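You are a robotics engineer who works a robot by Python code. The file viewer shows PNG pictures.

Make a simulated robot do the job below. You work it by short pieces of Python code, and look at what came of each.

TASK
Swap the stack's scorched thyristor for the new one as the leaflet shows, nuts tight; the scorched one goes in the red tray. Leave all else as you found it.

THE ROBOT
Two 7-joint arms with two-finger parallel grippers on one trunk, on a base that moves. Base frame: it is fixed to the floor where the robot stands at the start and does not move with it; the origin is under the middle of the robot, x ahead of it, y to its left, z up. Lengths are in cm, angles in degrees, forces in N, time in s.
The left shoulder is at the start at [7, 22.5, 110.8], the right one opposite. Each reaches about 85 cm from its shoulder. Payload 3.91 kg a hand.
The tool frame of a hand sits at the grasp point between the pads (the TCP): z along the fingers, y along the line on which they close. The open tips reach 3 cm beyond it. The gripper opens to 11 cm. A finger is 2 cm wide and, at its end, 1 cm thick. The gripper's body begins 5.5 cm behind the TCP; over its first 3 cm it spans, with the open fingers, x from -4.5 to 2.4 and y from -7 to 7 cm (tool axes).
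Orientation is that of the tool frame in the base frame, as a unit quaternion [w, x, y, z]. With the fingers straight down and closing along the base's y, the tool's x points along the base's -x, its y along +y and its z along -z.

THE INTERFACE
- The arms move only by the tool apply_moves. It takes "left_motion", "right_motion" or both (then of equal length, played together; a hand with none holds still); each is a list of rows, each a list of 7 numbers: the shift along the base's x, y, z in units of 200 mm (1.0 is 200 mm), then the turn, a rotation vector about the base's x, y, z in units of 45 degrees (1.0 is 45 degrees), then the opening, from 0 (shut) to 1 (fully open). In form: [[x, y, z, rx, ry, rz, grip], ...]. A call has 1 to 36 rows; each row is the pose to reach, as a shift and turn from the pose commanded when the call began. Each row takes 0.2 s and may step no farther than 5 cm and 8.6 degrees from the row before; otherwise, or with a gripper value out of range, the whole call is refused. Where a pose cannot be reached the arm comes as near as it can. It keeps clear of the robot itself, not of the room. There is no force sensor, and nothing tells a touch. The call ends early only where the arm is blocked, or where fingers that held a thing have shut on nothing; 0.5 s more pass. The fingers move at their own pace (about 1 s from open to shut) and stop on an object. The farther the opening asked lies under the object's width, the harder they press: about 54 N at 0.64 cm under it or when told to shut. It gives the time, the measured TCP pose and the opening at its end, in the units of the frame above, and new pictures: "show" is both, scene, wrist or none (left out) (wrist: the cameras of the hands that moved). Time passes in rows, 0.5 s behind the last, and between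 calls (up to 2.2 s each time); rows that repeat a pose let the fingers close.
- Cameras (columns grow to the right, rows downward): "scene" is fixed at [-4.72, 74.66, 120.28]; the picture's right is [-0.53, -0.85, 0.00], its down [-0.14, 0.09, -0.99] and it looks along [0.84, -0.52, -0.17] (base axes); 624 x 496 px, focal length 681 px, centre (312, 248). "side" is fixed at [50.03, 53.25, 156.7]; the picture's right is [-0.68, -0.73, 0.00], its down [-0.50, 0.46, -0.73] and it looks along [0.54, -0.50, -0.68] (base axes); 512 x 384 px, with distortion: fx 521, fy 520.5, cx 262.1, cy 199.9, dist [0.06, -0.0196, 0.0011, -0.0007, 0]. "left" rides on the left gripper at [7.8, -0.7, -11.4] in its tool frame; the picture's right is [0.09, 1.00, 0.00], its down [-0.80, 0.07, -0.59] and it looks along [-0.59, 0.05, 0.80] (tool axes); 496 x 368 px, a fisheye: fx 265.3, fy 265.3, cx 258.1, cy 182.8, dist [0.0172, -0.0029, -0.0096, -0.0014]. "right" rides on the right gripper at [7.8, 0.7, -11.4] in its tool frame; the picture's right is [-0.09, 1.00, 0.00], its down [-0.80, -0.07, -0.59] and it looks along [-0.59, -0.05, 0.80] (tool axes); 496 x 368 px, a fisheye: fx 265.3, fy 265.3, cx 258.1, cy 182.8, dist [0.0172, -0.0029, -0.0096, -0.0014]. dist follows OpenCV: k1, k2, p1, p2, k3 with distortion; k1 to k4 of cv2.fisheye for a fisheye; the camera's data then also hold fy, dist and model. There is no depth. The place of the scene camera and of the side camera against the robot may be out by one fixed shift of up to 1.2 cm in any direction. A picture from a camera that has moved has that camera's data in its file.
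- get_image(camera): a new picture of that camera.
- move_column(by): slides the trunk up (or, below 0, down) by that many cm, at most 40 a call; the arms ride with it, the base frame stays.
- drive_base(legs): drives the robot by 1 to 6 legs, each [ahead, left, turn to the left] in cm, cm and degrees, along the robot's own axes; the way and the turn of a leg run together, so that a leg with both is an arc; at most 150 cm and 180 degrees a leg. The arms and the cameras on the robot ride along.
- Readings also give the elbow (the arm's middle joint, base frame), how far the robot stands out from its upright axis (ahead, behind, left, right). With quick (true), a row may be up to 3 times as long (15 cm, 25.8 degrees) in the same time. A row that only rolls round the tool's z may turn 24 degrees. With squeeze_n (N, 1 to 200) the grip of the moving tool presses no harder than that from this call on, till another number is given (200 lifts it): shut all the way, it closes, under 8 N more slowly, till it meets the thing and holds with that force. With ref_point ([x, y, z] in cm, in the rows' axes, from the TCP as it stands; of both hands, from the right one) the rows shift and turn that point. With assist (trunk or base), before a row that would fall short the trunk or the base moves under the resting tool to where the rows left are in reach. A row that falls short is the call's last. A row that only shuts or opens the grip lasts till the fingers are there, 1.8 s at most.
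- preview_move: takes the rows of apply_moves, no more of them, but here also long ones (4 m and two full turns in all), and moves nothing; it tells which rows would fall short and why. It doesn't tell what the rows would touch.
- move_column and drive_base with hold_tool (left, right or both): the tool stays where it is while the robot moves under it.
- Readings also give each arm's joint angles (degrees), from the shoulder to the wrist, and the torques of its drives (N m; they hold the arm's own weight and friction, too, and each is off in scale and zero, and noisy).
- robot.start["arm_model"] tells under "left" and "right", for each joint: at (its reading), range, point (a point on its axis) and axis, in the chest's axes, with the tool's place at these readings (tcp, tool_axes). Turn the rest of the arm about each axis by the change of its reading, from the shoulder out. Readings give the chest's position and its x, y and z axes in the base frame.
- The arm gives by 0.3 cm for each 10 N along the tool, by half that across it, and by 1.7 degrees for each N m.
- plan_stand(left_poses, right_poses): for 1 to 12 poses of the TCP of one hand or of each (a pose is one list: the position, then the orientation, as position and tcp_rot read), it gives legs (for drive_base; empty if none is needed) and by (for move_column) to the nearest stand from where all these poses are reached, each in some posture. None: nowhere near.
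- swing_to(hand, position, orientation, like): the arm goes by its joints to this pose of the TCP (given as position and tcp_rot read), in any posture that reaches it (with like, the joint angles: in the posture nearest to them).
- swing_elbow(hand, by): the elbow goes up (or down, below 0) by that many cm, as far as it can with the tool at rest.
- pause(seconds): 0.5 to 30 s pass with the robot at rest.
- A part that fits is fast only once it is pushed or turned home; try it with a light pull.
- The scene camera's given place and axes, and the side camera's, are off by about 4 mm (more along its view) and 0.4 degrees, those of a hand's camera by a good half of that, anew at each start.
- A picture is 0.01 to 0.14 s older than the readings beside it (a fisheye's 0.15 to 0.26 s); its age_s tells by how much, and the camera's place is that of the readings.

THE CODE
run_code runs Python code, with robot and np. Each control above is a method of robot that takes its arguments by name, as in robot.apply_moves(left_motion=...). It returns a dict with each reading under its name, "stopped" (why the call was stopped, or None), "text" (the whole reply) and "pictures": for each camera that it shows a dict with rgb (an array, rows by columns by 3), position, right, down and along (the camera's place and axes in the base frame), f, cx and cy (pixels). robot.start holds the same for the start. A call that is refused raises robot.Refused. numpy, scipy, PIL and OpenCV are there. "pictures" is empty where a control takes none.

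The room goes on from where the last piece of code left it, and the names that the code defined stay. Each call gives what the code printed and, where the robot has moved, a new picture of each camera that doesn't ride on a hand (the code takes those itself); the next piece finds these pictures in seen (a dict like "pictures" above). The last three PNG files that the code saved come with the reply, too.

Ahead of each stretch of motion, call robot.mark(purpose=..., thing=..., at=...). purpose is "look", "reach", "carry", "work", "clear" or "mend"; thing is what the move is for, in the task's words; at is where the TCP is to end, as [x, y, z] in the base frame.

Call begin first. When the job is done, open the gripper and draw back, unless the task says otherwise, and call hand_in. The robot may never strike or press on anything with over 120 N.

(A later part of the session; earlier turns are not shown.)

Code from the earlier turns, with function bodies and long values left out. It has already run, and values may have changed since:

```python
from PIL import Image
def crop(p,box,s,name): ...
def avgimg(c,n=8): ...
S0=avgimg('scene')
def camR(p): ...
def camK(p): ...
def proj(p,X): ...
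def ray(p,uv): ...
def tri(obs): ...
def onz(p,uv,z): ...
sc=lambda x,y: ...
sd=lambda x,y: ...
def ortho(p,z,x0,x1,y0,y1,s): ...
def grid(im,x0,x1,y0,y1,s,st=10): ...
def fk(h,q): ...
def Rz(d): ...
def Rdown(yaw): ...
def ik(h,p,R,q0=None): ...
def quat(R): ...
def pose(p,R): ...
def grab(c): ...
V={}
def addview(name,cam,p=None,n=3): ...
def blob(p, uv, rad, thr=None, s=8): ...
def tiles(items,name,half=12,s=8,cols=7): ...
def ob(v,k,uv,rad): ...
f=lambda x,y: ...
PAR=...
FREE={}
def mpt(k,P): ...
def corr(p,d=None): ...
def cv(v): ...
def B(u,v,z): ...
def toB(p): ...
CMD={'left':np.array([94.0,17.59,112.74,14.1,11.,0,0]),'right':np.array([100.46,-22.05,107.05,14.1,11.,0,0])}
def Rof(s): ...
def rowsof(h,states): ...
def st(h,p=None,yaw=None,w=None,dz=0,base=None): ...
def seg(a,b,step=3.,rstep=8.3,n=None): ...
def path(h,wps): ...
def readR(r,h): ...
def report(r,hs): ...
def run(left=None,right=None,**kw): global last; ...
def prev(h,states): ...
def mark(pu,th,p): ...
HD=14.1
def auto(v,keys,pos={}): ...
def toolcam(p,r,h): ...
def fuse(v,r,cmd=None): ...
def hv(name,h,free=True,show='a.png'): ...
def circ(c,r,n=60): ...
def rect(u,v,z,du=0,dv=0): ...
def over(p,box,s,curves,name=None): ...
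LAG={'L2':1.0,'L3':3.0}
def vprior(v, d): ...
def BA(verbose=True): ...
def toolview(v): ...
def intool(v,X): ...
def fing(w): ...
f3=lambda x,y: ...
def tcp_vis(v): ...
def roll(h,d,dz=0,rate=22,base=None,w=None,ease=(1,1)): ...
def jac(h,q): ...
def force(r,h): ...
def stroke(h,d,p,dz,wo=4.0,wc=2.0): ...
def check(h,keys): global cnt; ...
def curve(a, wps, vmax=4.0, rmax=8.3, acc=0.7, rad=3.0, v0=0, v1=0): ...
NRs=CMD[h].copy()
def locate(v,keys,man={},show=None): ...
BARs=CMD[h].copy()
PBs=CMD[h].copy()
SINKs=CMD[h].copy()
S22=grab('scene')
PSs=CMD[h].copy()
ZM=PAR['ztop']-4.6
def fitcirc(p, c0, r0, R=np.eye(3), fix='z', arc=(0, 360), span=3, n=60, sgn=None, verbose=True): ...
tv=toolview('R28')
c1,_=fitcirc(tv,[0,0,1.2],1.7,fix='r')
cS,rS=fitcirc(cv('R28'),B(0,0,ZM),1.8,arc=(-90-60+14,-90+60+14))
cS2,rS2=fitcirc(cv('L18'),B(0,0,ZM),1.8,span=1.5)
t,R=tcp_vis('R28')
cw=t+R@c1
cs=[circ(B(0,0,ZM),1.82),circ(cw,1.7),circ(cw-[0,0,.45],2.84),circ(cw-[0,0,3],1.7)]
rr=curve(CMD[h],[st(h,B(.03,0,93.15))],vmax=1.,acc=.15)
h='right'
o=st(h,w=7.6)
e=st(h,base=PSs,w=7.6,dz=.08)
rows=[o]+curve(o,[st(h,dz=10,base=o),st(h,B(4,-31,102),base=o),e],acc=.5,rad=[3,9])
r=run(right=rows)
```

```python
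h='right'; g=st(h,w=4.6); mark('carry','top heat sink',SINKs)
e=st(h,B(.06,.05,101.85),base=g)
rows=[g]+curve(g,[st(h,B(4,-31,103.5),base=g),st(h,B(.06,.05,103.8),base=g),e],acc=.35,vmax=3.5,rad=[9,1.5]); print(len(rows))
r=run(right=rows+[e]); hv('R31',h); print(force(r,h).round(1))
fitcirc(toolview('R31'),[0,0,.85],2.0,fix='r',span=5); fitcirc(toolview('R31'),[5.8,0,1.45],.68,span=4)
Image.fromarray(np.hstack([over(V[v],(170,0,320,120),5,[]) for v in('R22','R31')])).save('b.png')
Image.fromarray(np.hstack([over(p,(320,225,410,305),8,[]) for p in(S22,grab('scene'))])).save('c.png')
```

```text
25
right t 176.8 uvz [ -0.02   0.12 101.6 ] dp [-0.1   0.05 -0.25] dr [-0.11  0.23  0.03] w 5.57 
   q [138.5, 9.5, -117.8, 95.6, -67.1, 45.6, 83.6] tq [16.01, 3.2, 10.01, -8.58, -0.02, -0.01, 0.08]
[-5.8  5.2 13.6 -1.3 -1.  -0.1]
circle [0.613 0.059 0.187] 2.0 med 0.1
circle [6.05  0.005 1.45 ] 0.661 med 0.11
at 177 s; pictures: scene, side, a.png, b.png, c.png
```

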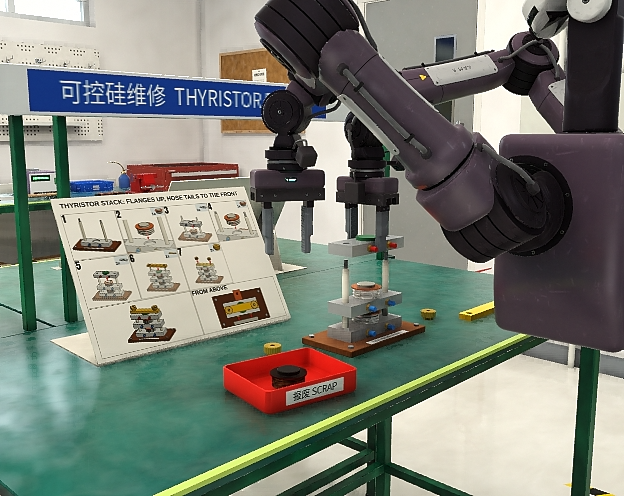

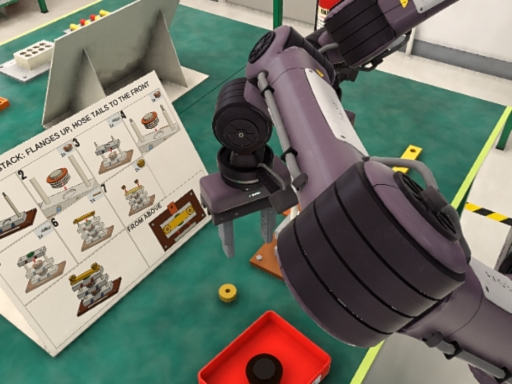

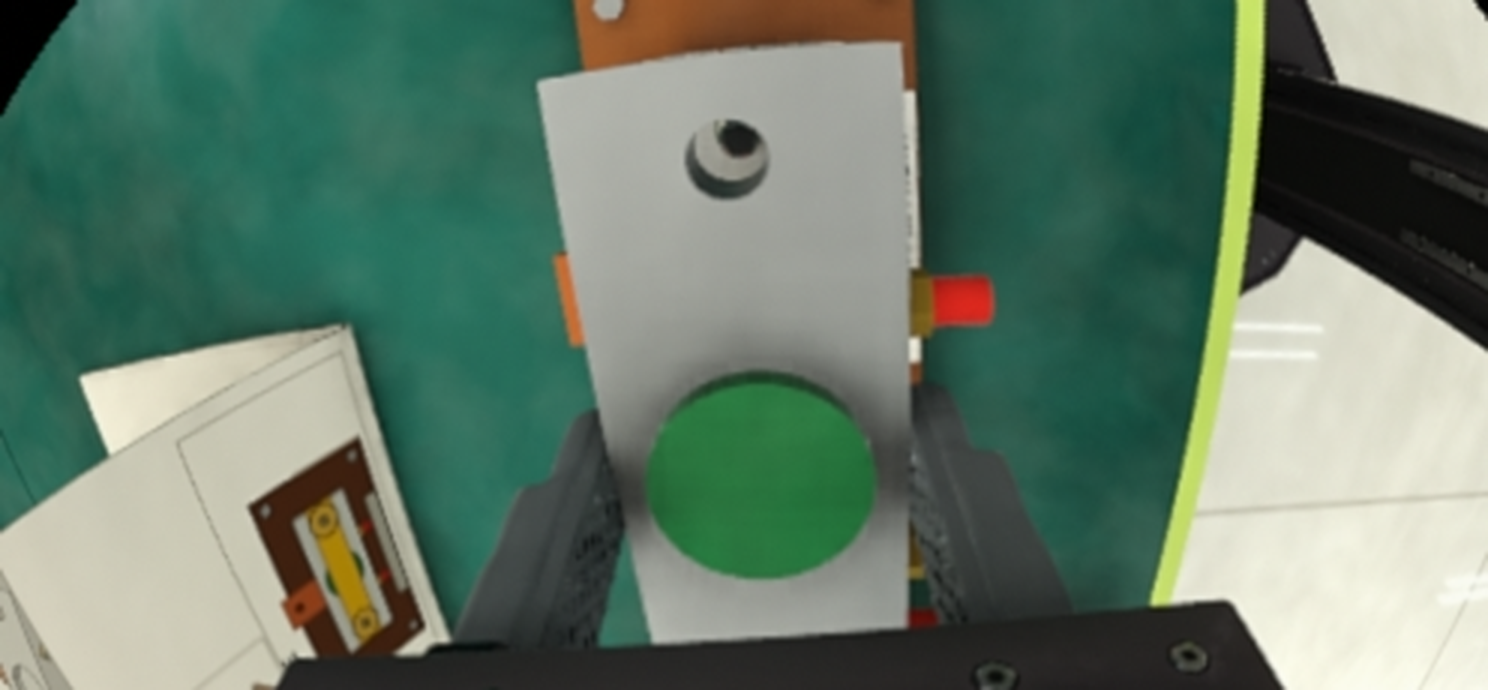

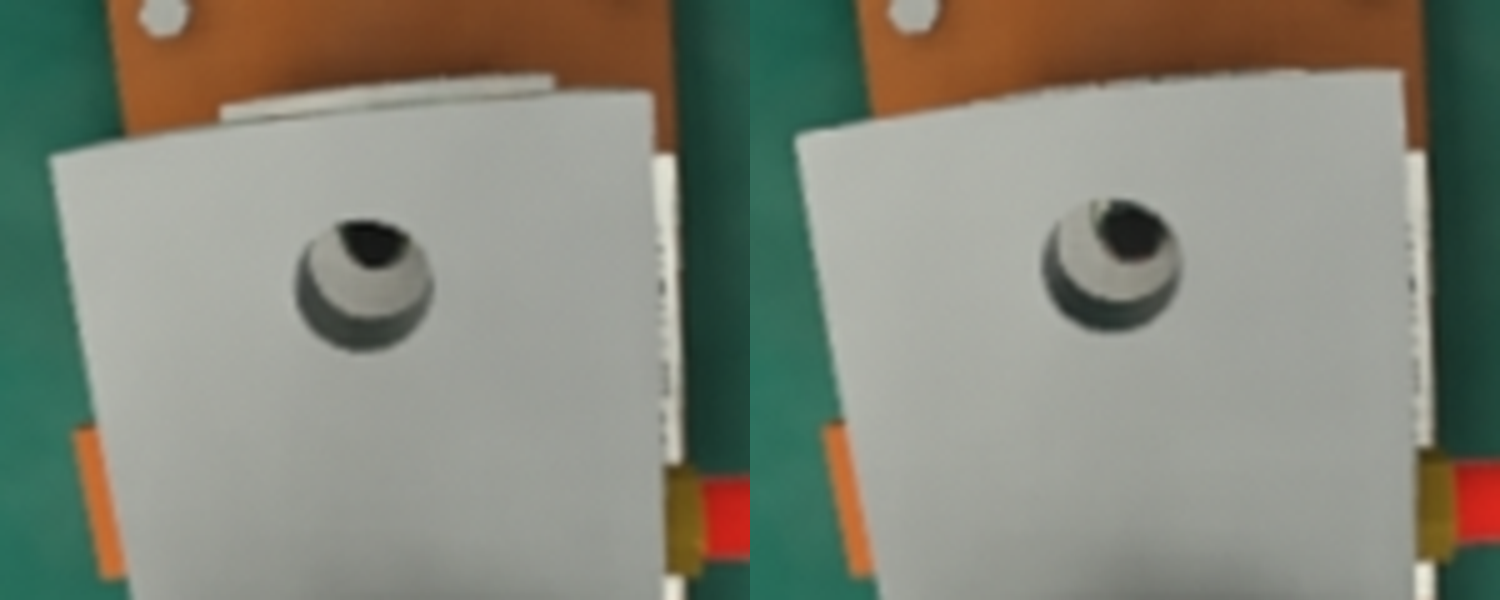

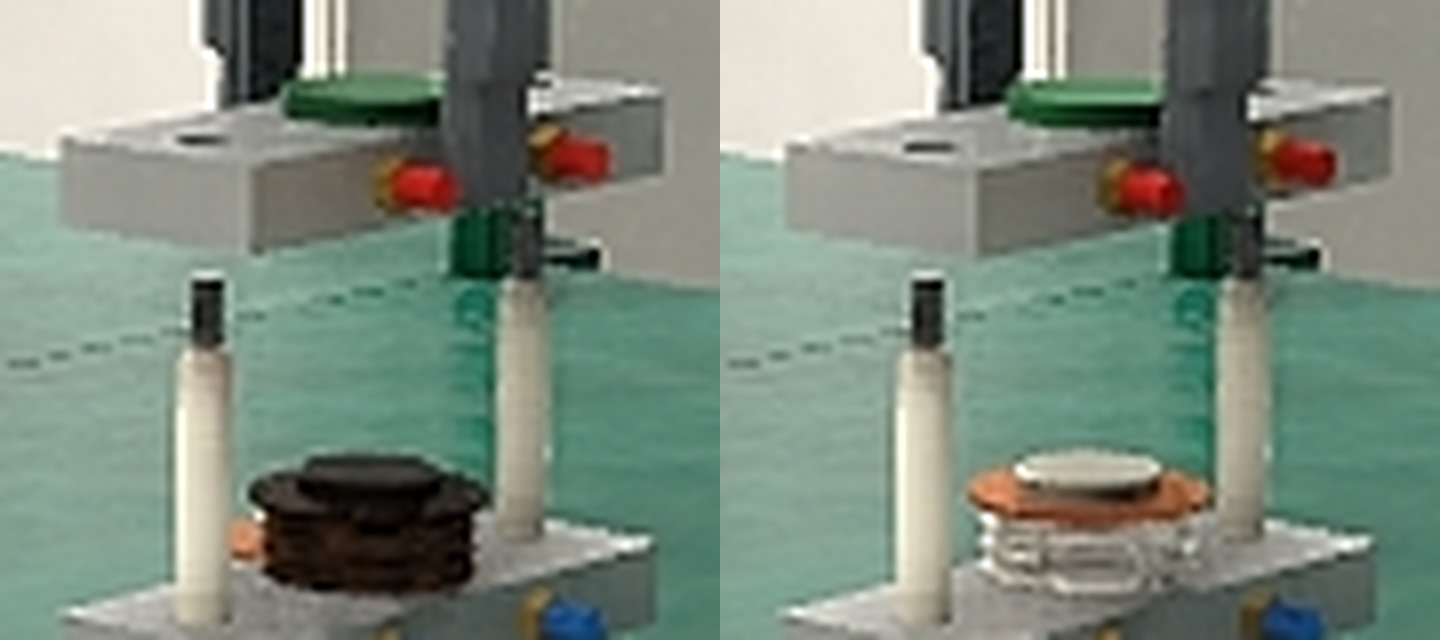

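```python
h='right'
rows=curve(CMD[h],[st(h,B(.03,.21,101.0)),st(h,B(.03,.21,98.3))],vmax=.6,acc=.2,rad=.4)
r=run(right=rows); F=force(r,h); print(F.round(1)); hv('R32',h,False,show='b.png')
if r['right_position'][2]-CMD[h][2]<.25 and F[2]>3:
    r=run(right=curve(CMD[h],[st(h,B(.03,.21,95.35))],vmax=.7,acc=.2)); print(force(r,h).round(1)); hv('R33',h,False)
Image.fromarray(np.hstack([over(p,(320,245,410,325),8,[]) for p in(S0,grab('scene'))])).save('c.png')
```

```text
right t 179.0 uvz [-0.01  0.2  98.13] dp [-0.04 -0.02 -0.17] dr [-0.11  0.23  0.03] w 5.57 
   q [134.3, 9.7, -117.9, 97.5, -65.1, 40.7, 85.9] tq [16.31, 2.34, 10.38, -8.13, -0.04, -0.01, 0.1]
[-3.7  7.5 14.5 -2.  -0.6 -0.1]
right t 180.9 uvz [ 0.08  0.17 95.53] dp [ 0.06 -0.02  0.18] dr [-0.09  0.07  0.03] w 5.57 
   q [131.7, 9.4, -119.3, 98.6, -62.7, 37.4, 87.6] tq [14.36, 1.72, 9.56, -6.31, 0.38, 0.15, 0.08]
[-5.4  6.4  8.8 -1.2 -0.9 -0.1]
at 181 s; pictures: scene, side, b.png, a.png, c.png
```

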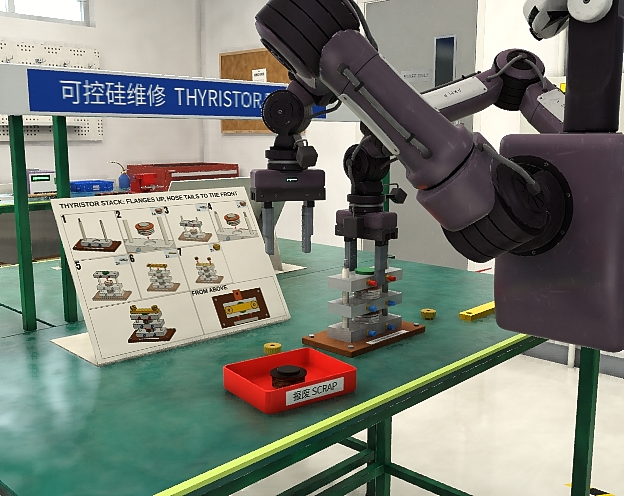

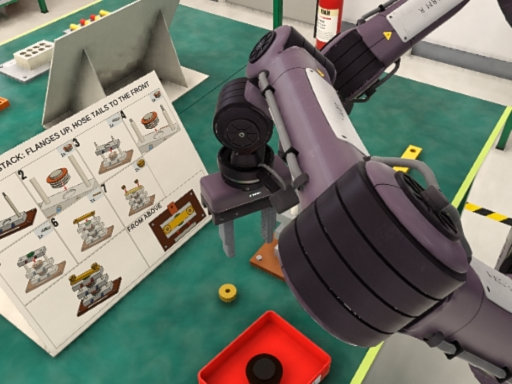

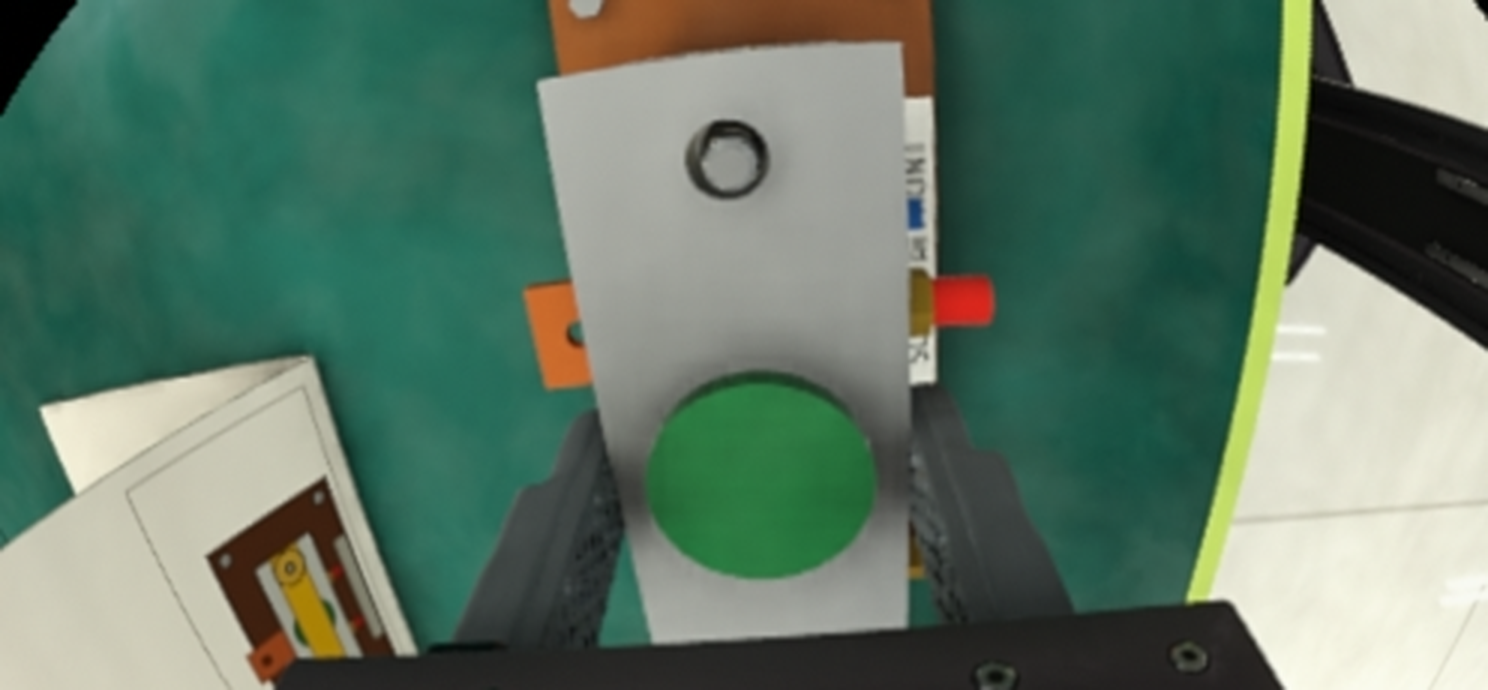

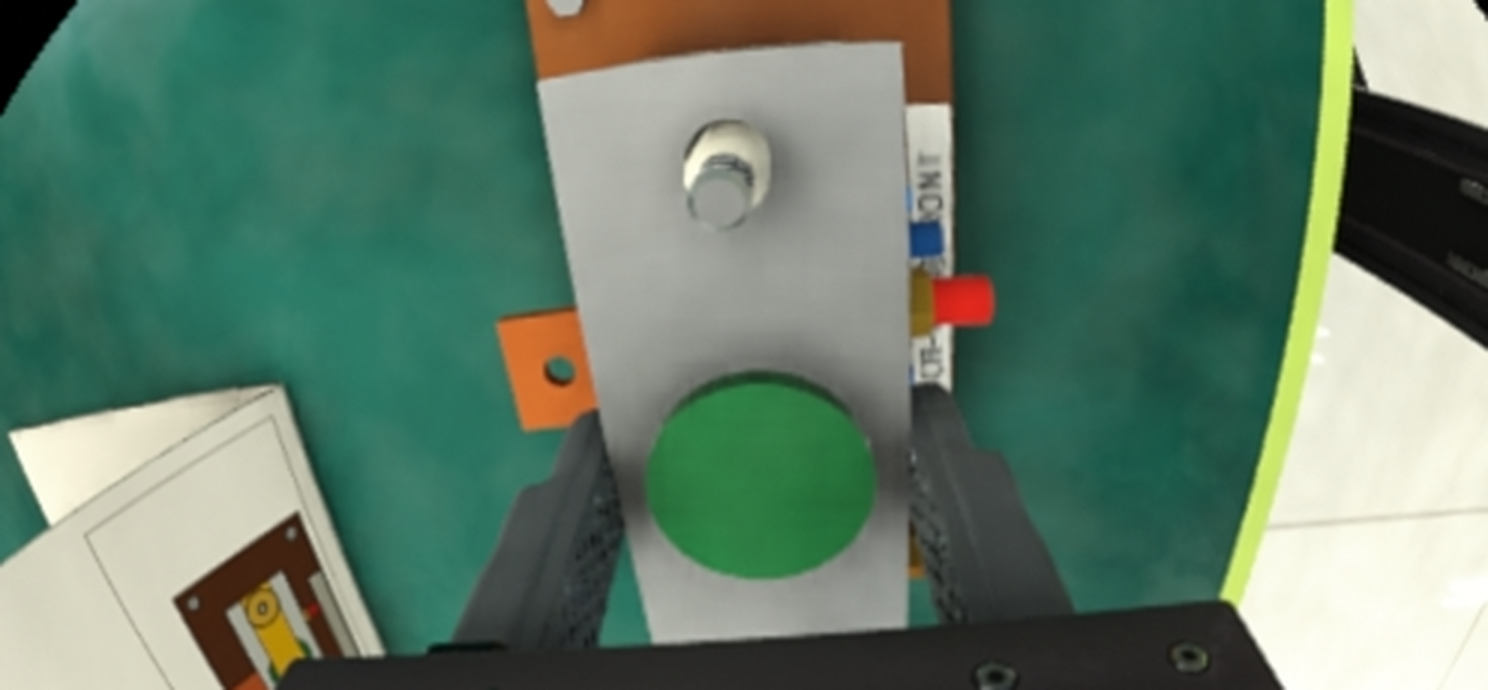

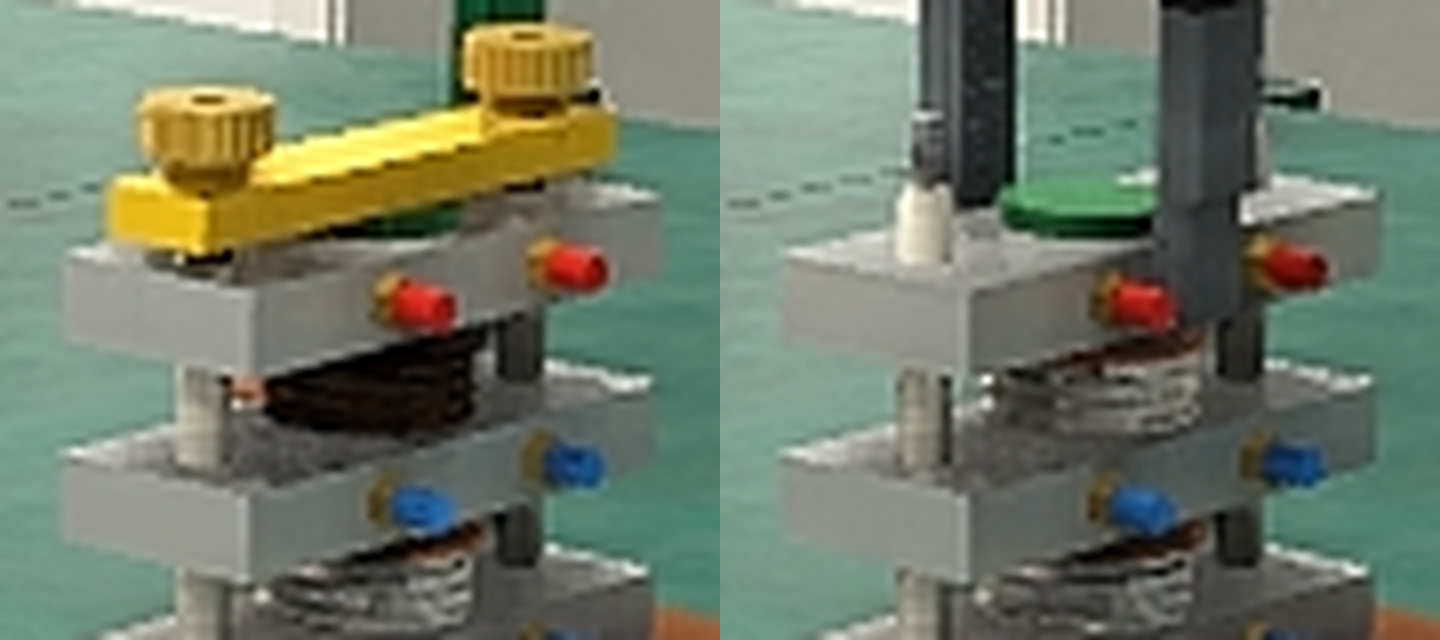

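```python
h='right'; o=st(h,w=7.4); mark('clear','top heat sink',B(0,0,103))
e=st(h,base=PBs,w=4.6,dz=.06)
rows=[o]+curve(o,[st(h,dz=8,base=o),st(h,B(-7,-31,102),w=4.6,base=o),e],acc=.5,rad=[3,9]); print(len(rows))
mark('reach','yellow clamp bar',e)
r=run(right=rows); hv('R34',h,show='b.png')
c0,_=fitcirc(toolview('R19'),[5.9,0,2.13],.68,span=4); c1,_=fitcirc(toolview('R34'),[5.9,0,2.13],.68,span=4)
assert np.linalg.norm(c1-c0)<.3
g=st(h,w=1.9); mark('carry','yellow clamp bar',BARs)
e=st(h,B(.05,.12,101.6),base=g)
rows=[g]+curve(g,[st(h,B(-7,-31,103.3),base=g),st(h,B(.05,.12,103.6),base=g),e],acc=.4,vmax=3.8,rad=[9,1.5])
r=run(right=rows+[e]); hv('R35',h); c1,_=fitcirc(toolview('R35'),[5.9,0,2.13],.68,span=4)
Image.fromarray(np.hstack([over(V[v],(190,0,300,100),5,[]) for v in('R18','R19','R35')])).save('b.png')
Image.fromarray(np.hstack([over(p,(320,225,410,305),8,[]) for p in(S0,grab('scene'))])).save('c.png')
```

```text
22
right t 186.8 uvz [ -6.98 -31.    85.06] dp [0.03 0.   0.  ] dr [0.07 0.09 0.28] w 4.55 
   q [133.0, 69.4, -138.0, 122.5, -76.5, 7.9, 47.7] tq [9.67, -4.63, 11.16, -1.86, 0.05, 0.07, 0.08]
circle [6.018 0.011 2.13 ] 0.644 med 0.09
circle [5.819 0.007 2.13 ] 0.646 med 0.1
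right t 192.9 uvz [  0.12   0.09 101.6 ] dp [ 0.07 -0.01  0.  ] dr [ 0.07  0.09 -0.04] w 2.75 
   q [137.1, 9.8, -116.5, 95.1, -68.7, 44.4, 82.9] tq [15.8, 2.7, 9.57, -8.42, -0.03, 0.08, -0.02]
circle [ 5.903 -0.019  2.13 ] 0.656 med 0.18
at 193 s; pictures: scene, side, a.png, b.png, c.png
```

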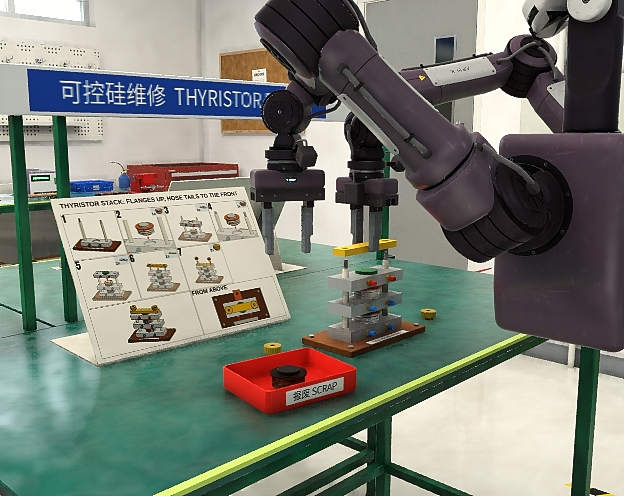

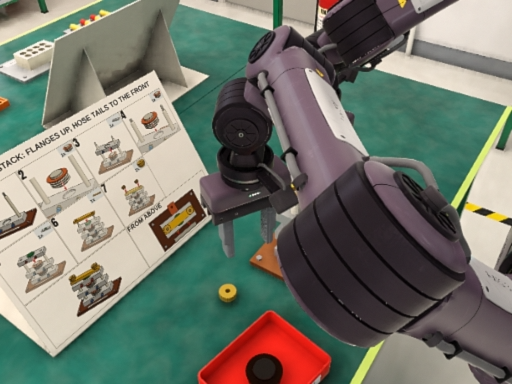

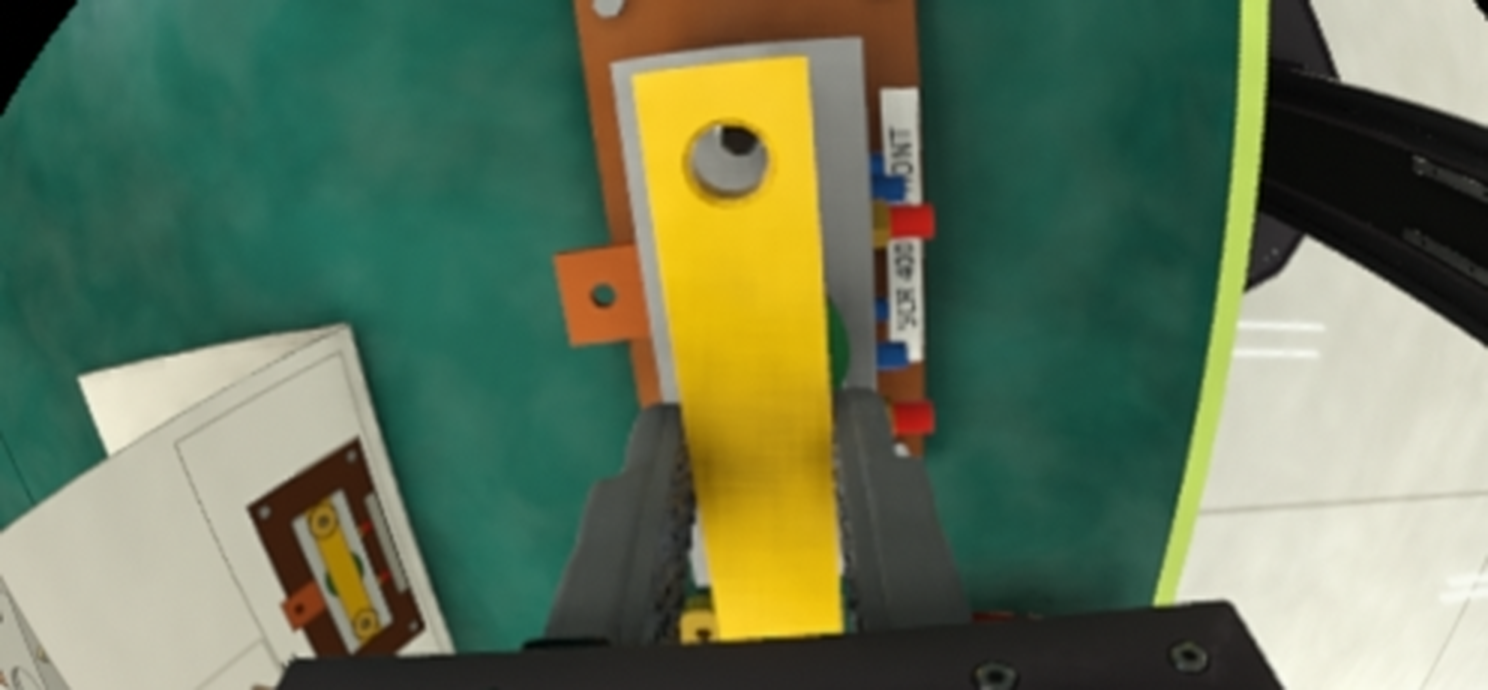

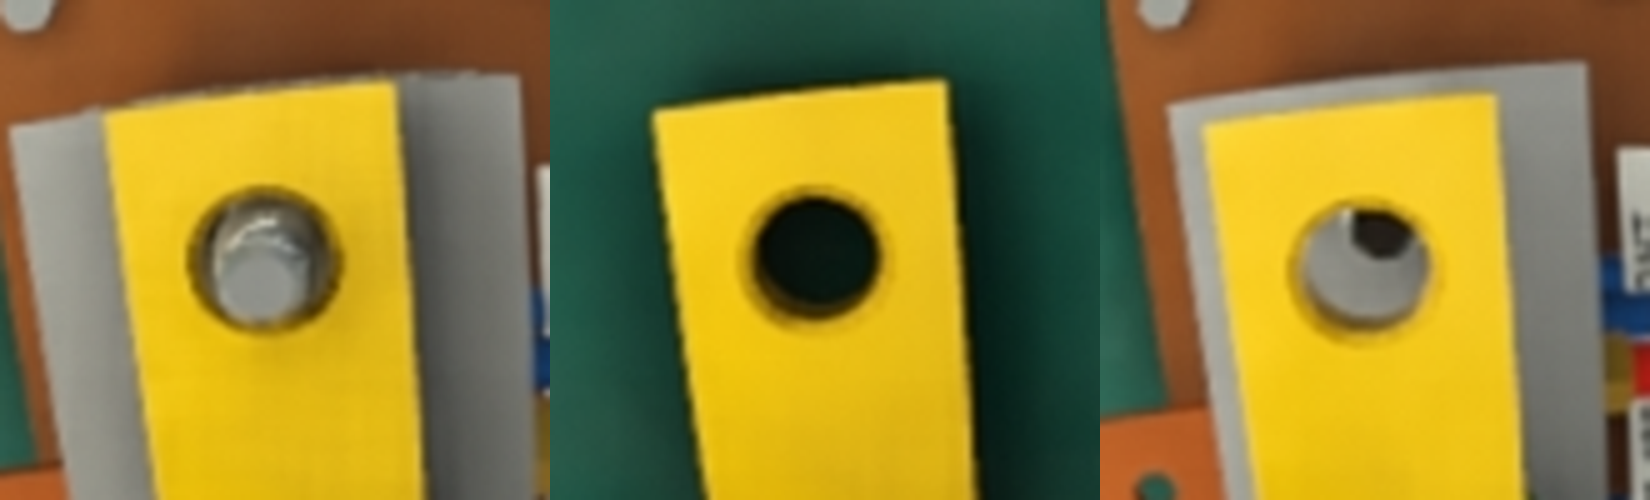

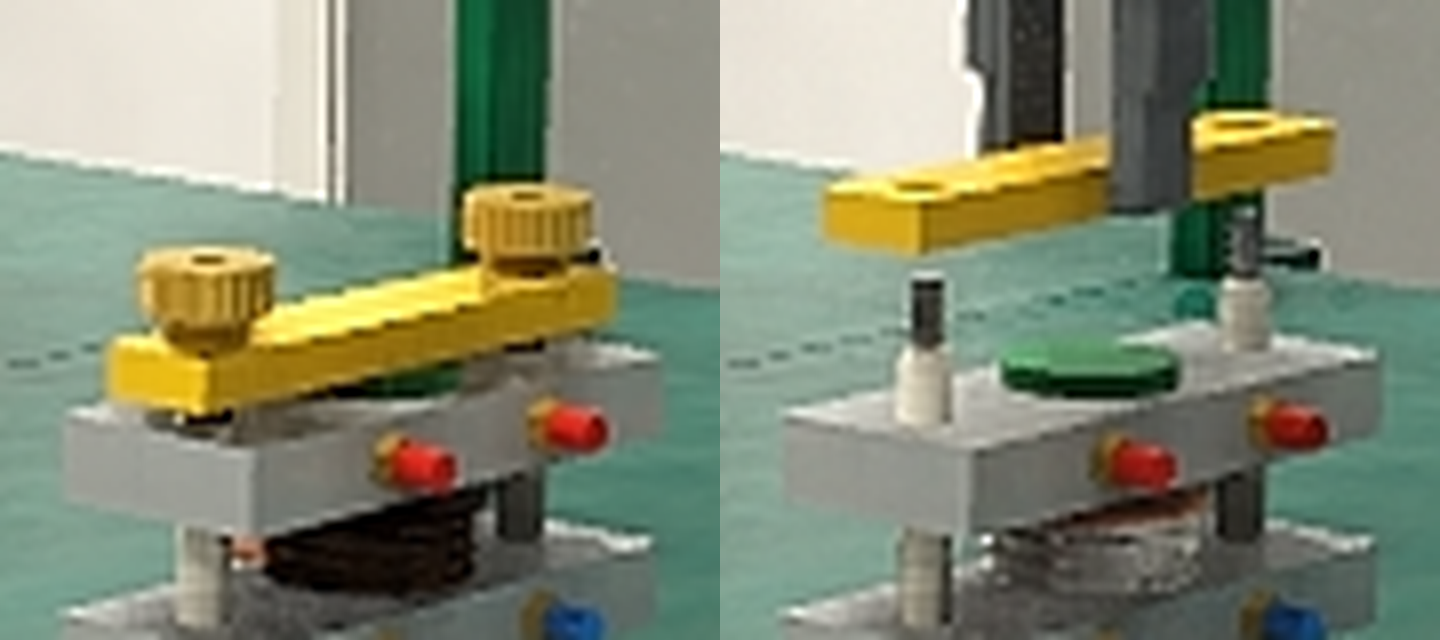

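```python
h='right'
rows=curve(CMD[h],[st(h,B(.04,.02,100.9)),st(h,B(.04,.02,97.95))],vmax=.6,acc=.2,rad=.4)
r=run(right=rows); F=force(r,h); print(F.round(1)); hv('R36',h,False)
Image.fromarray(np.hstack([over(p,(320,235,410,315),8,[]) for p in(S0,grab('scene'))])).save('c.png')
```

```text
right t 195.0 uvz [ 0.08 -0.08 98.  ] dp [ 0.07 -0.09  0.05] dr [ 0.07  0.09 -0.04] w 2.75 
   q [133.6, 10.2, -117.7, 97.8, -65.4, 39.8, 85.8] tq [14.72, 2.1, 9.43, -7.61, 0.08, -0.04, 0.02]
[-1.9  7.  10.6 -1.8 -0.3 -0. ]
at 195 s; pictures: scene, side, a.png, c.png
```

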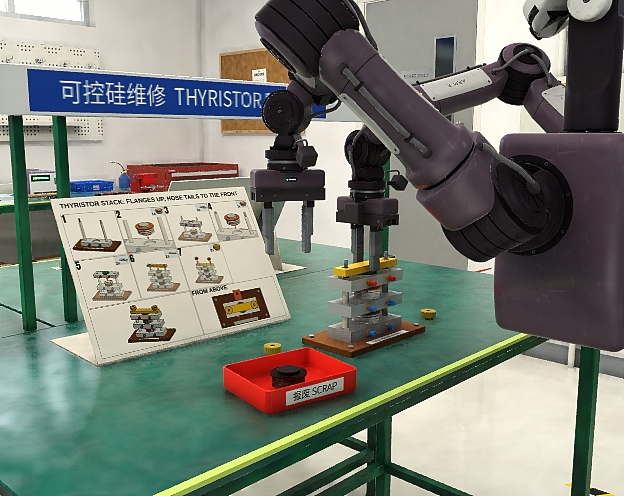

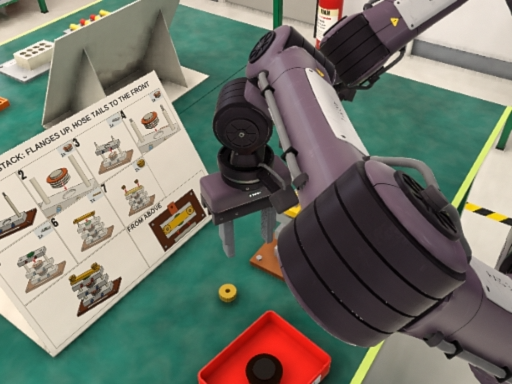

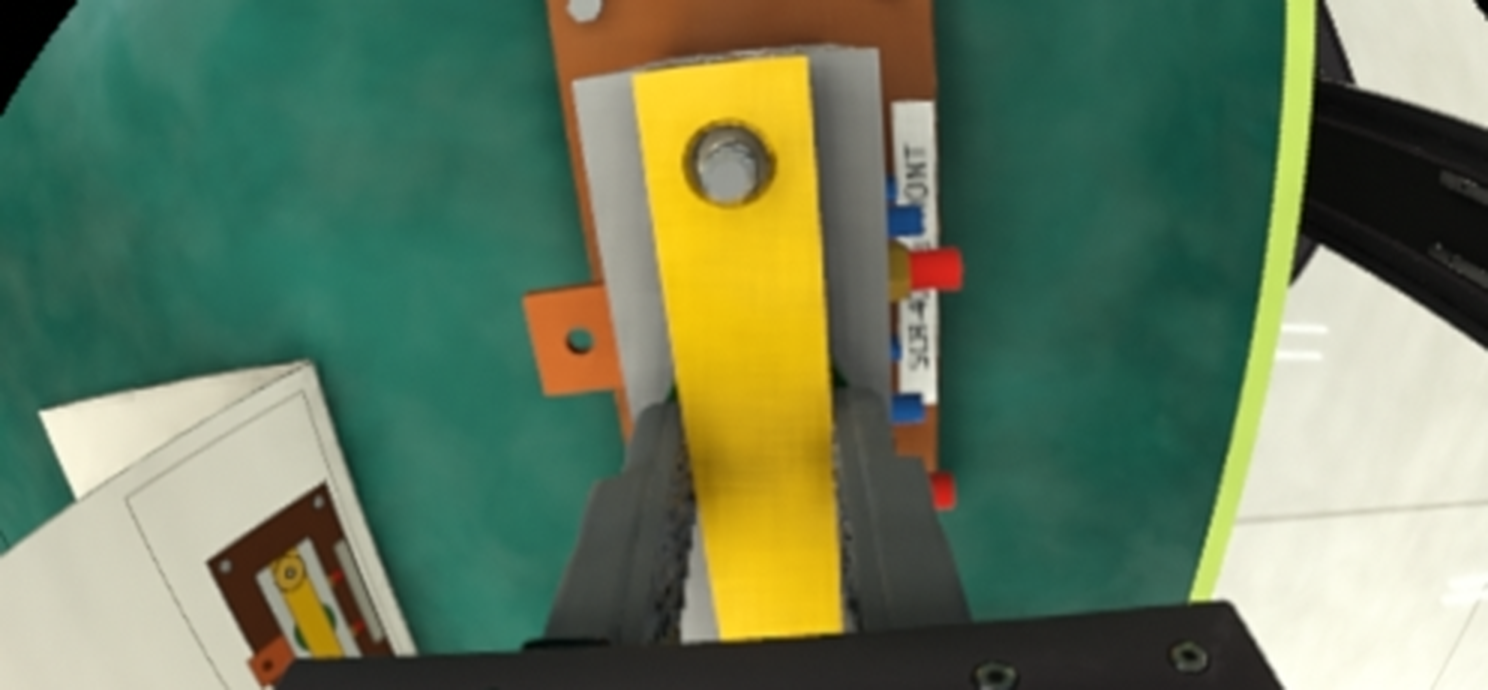

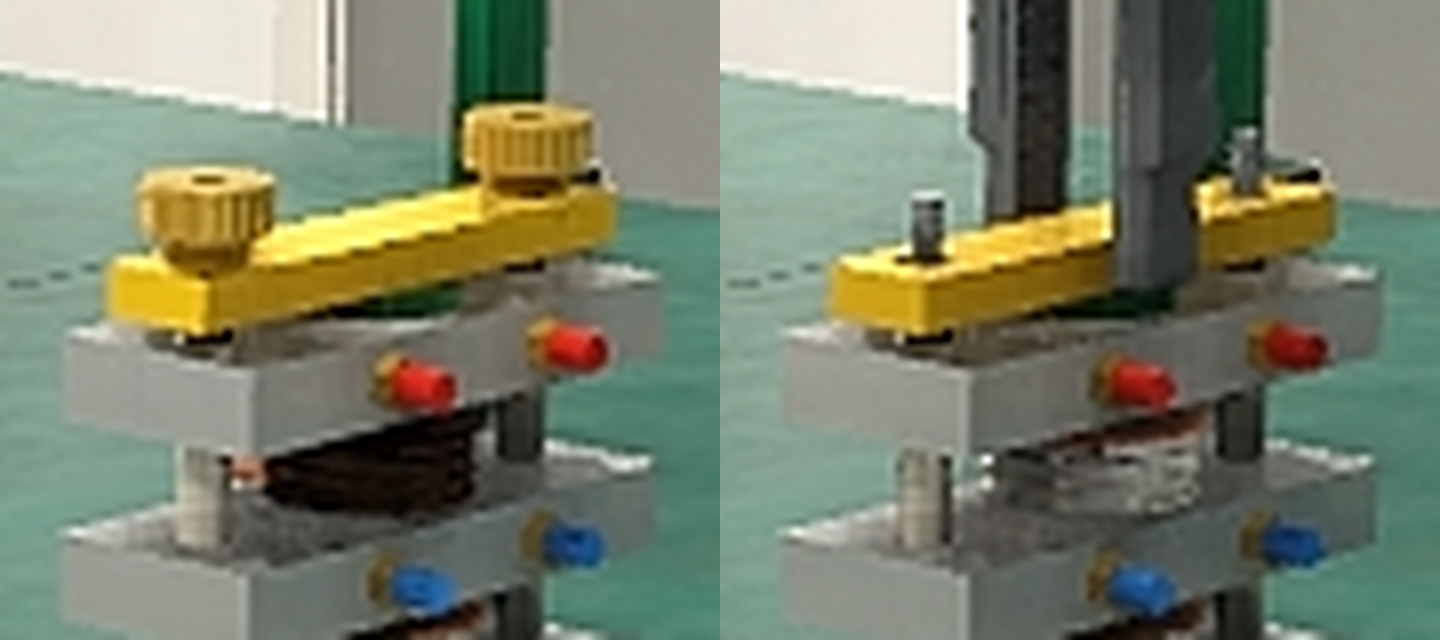

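```python
h='right'; o=st(h,w=4.7); mark('clear','yellow clamp bar',B(0,0,103))
e=st(h,base=NRs,w=4.7,dz=0)
rows=[o]+curve(o,[st(h,dz=5,base=o),st(h,B(-1,-19,102.5),HD+150,base=o),st(h,dz=2.5,base=e),e],acc=.5,rad=[2,5,1]); print(len(rows))
mark('reach','right nut',e)
r=run(right=rows); hv('R37',h)
for v in['R15','R16','R37']: print(v,blob(V[v],f3(762,474),10)); fitcirc(toolview(v),[0,0,1.62],1.5,arc=(100,260),span=4)
```

```text
25
right t 201.6 uvz [ -0.99 -18.88  85.24] dp [-0.02  0.12 -0.06] dr [-0.09  0.21 -0.16] w 4.65 
   q [121.1, 42.5, -127.2, 113.4, -67.4, 14.6, -53.4] tq [13.65, -1.78, 10.88, -3.29, 0.11, -0.12, 0.1]
R15 [253.899 158.307]
circle [0.036 0.011 1.62 ] 1.496 med 0.1
R16 [253.85  158.402]
circle [0.025 0.008 1.62 ] 1.488 med 0.1
R37 [254.365 158.623]
circle [0.023 0.034 1.62 ] 1.479 med 0.09
at 202 s; pictures: scene, side, a.png
```

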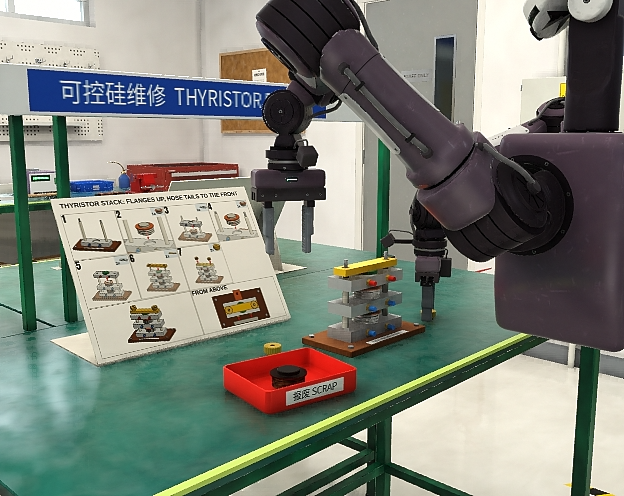

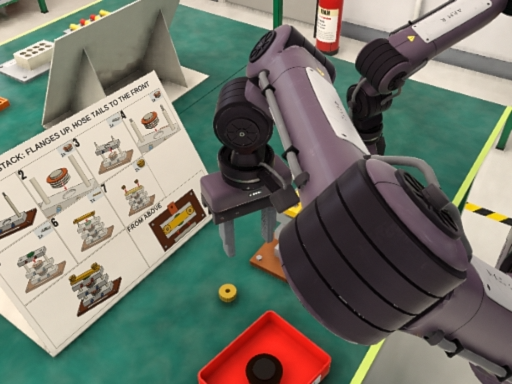

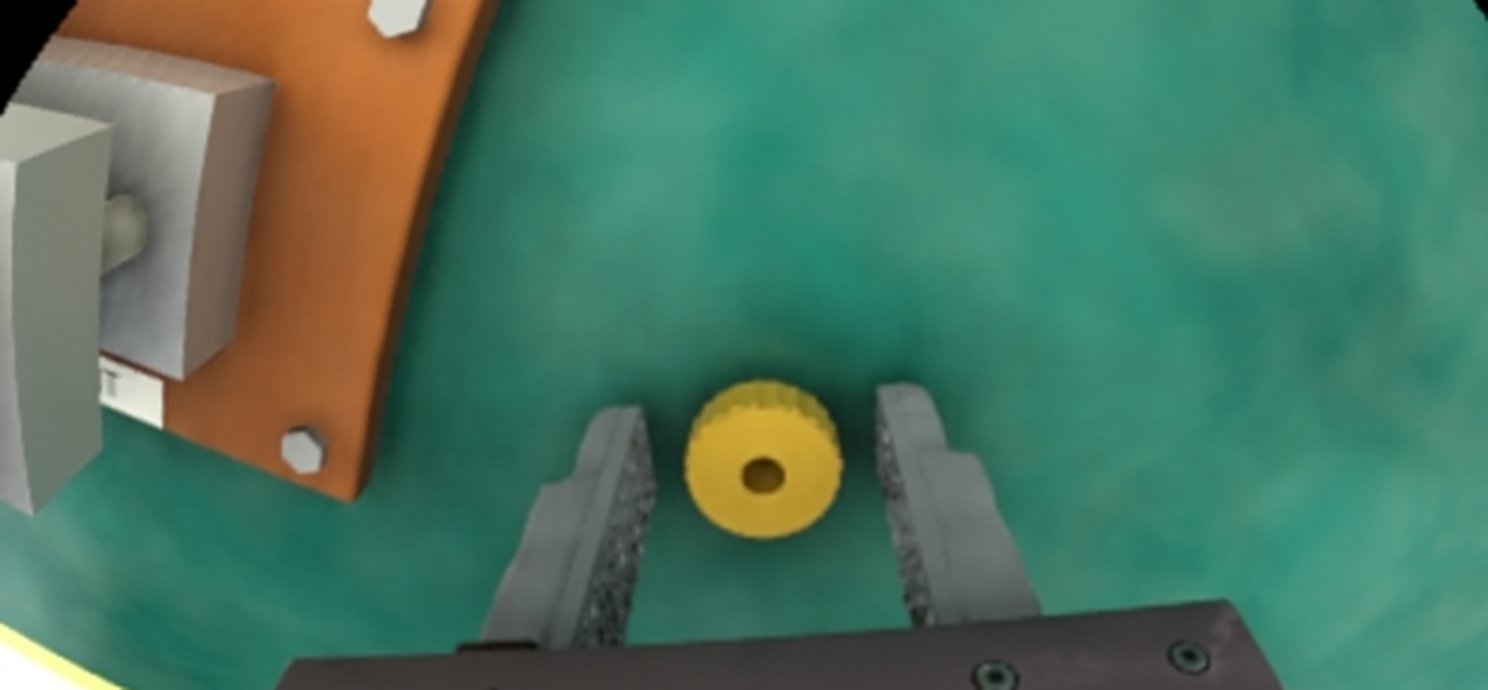

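```python
h='right'; g=st(h,w=2.0); mark('carry','right nut',B(0,-5.81,100.1))
e=st(h,B(.03,-5.83,101.5),HD+345,base=g)
rows=[g]+curve(g,[st(h,dz=2,base=g),st(h,B(-1,-19,103.2),HD+260,base=g),st(h,B(.03,-5.83,103.4),HD+345,base=g),e],acc=.4,rad=[.8,6,1.2]); print(len(rows))
r=run(right=rows+[e]); hv('R38',h); LAG['R38']=.4; locate('R38',['boltFR','boltFL','pnL'])
c,_=fitcirc(toolview('R38'),[0,0,1.62],1.5,arc=(100,260),span=4); t,R=tcp_vis('R38'); print('nut bottom',toB(t+R@(c+[0,0,2])))
crop(grab('scene'),(350,215,420,285),12,'c.png')
```

```text
28
right t 207.9 uvz [ -0.04  -5.79 101.58] dp [-0.08  0.02  0.08] dr [-0.   -0.23 -0.02] w 2.73 
   q [146.4, 15.4, -128.4, 104.0, -57.7, 47.2, -171.3] tq [13.31, 1.72, 7.84, -7.79, 0.08, -0.05, 0.09]
R38 res [-0.2  0.   0.1 -0.1  0.1  0.1] tcp vis [ -0.04  -5.81 101.69] cmd [  0.03  -5.83 101.5 ] rot [ 0.15 -0.22 -0.09]
circle [-0.149  0.014  1.62 ] 1.466 med 0.1
nut bottom [ 0.125 -5.834 98.069]
at 208 s; pictures: scene, side, a.png, c.png
```

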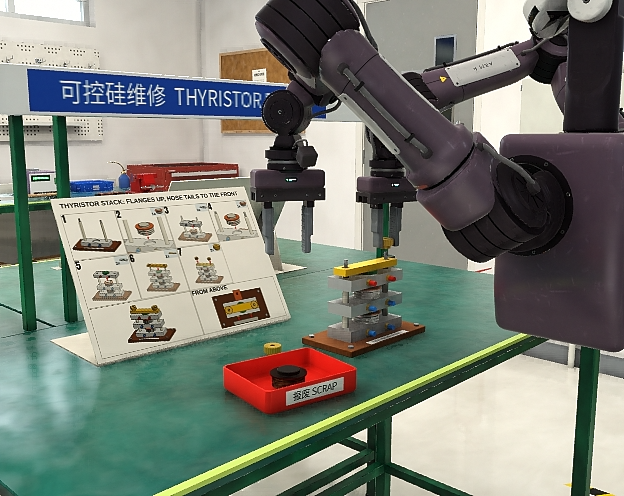

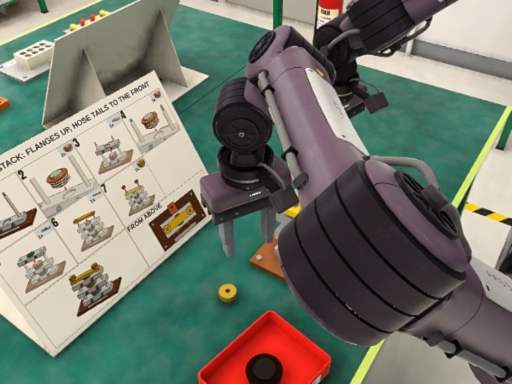

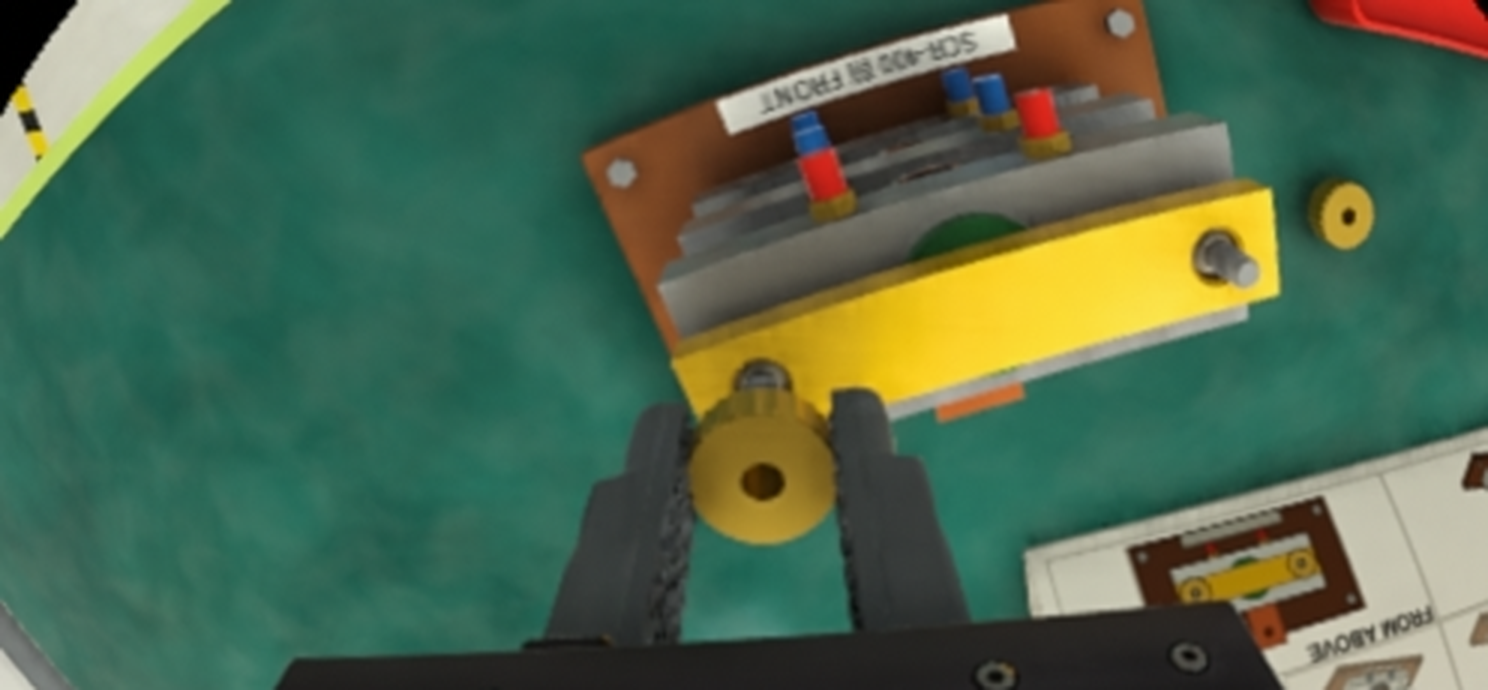

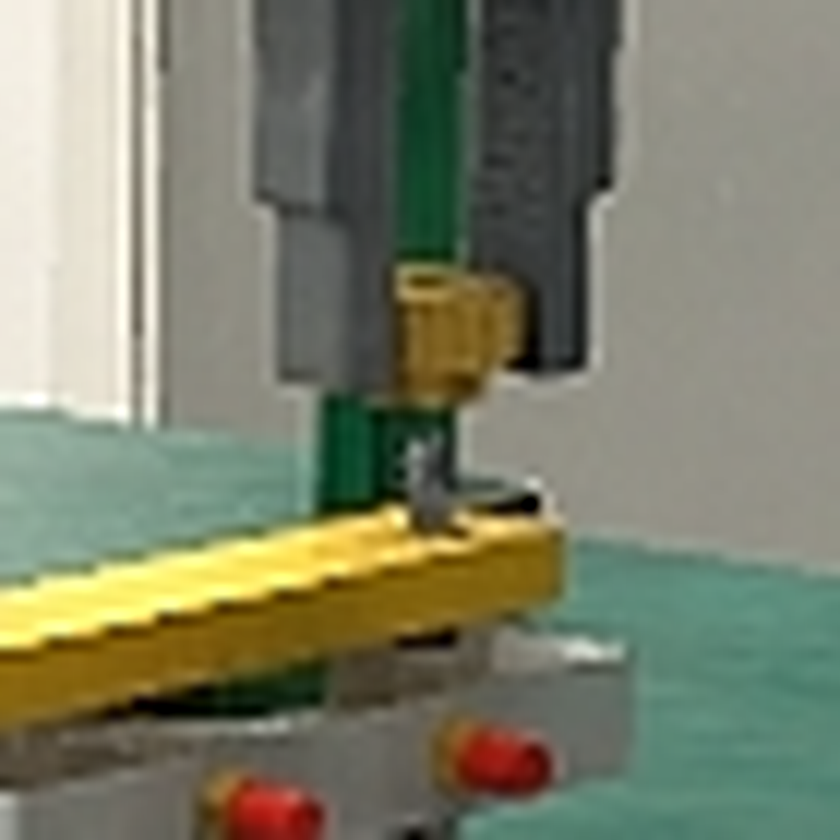

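```python
h='right'
rows=curve(CMD[h],[st(h,B(-.07,-5.81,101.1)),st(h,B(-.07,-5.81,99.88))],vmax=.4,acc=.15,rad=.2)
r=run(right=rows); d,n=check(h,['boltFR','boltFL','pnL']); print(d,blob(V[n],f3(762,480),10),blob(V['R38'],f3(762,480),10))
crop(grab('scene'),(350,215,420,285),12,'c.png')
```

```text
right t 209.5 uvz [ -0.14  -5.66 100.15] dp [-0.11  0.13  0.27] dr [-0.11  0.12 -0.02] w 2.73 
   q [144.7, 15.5, -128.6, 104.8, -56.9, 45.3, -170.3] tq [12.4, 1.41, 7.9, -7.93, 0.57, -0.89, 0.1]
R16 res [ 0.1 -0.  -0.1 -0.1 -0.   0.1] tcp vis [ -0.13  -5.77 100.11] cmd [-0.07 -5.81 99.88] rot [-0.14  0.08 -0.12]
F [-2.7  6.4  3.2 -0.9 -1.4 -0.1]
[-0.07   0.027  0.227] [254.33  160.344] [254.39  160.555]
at 210 s; pictures: scene, side, a.png, c.png
```

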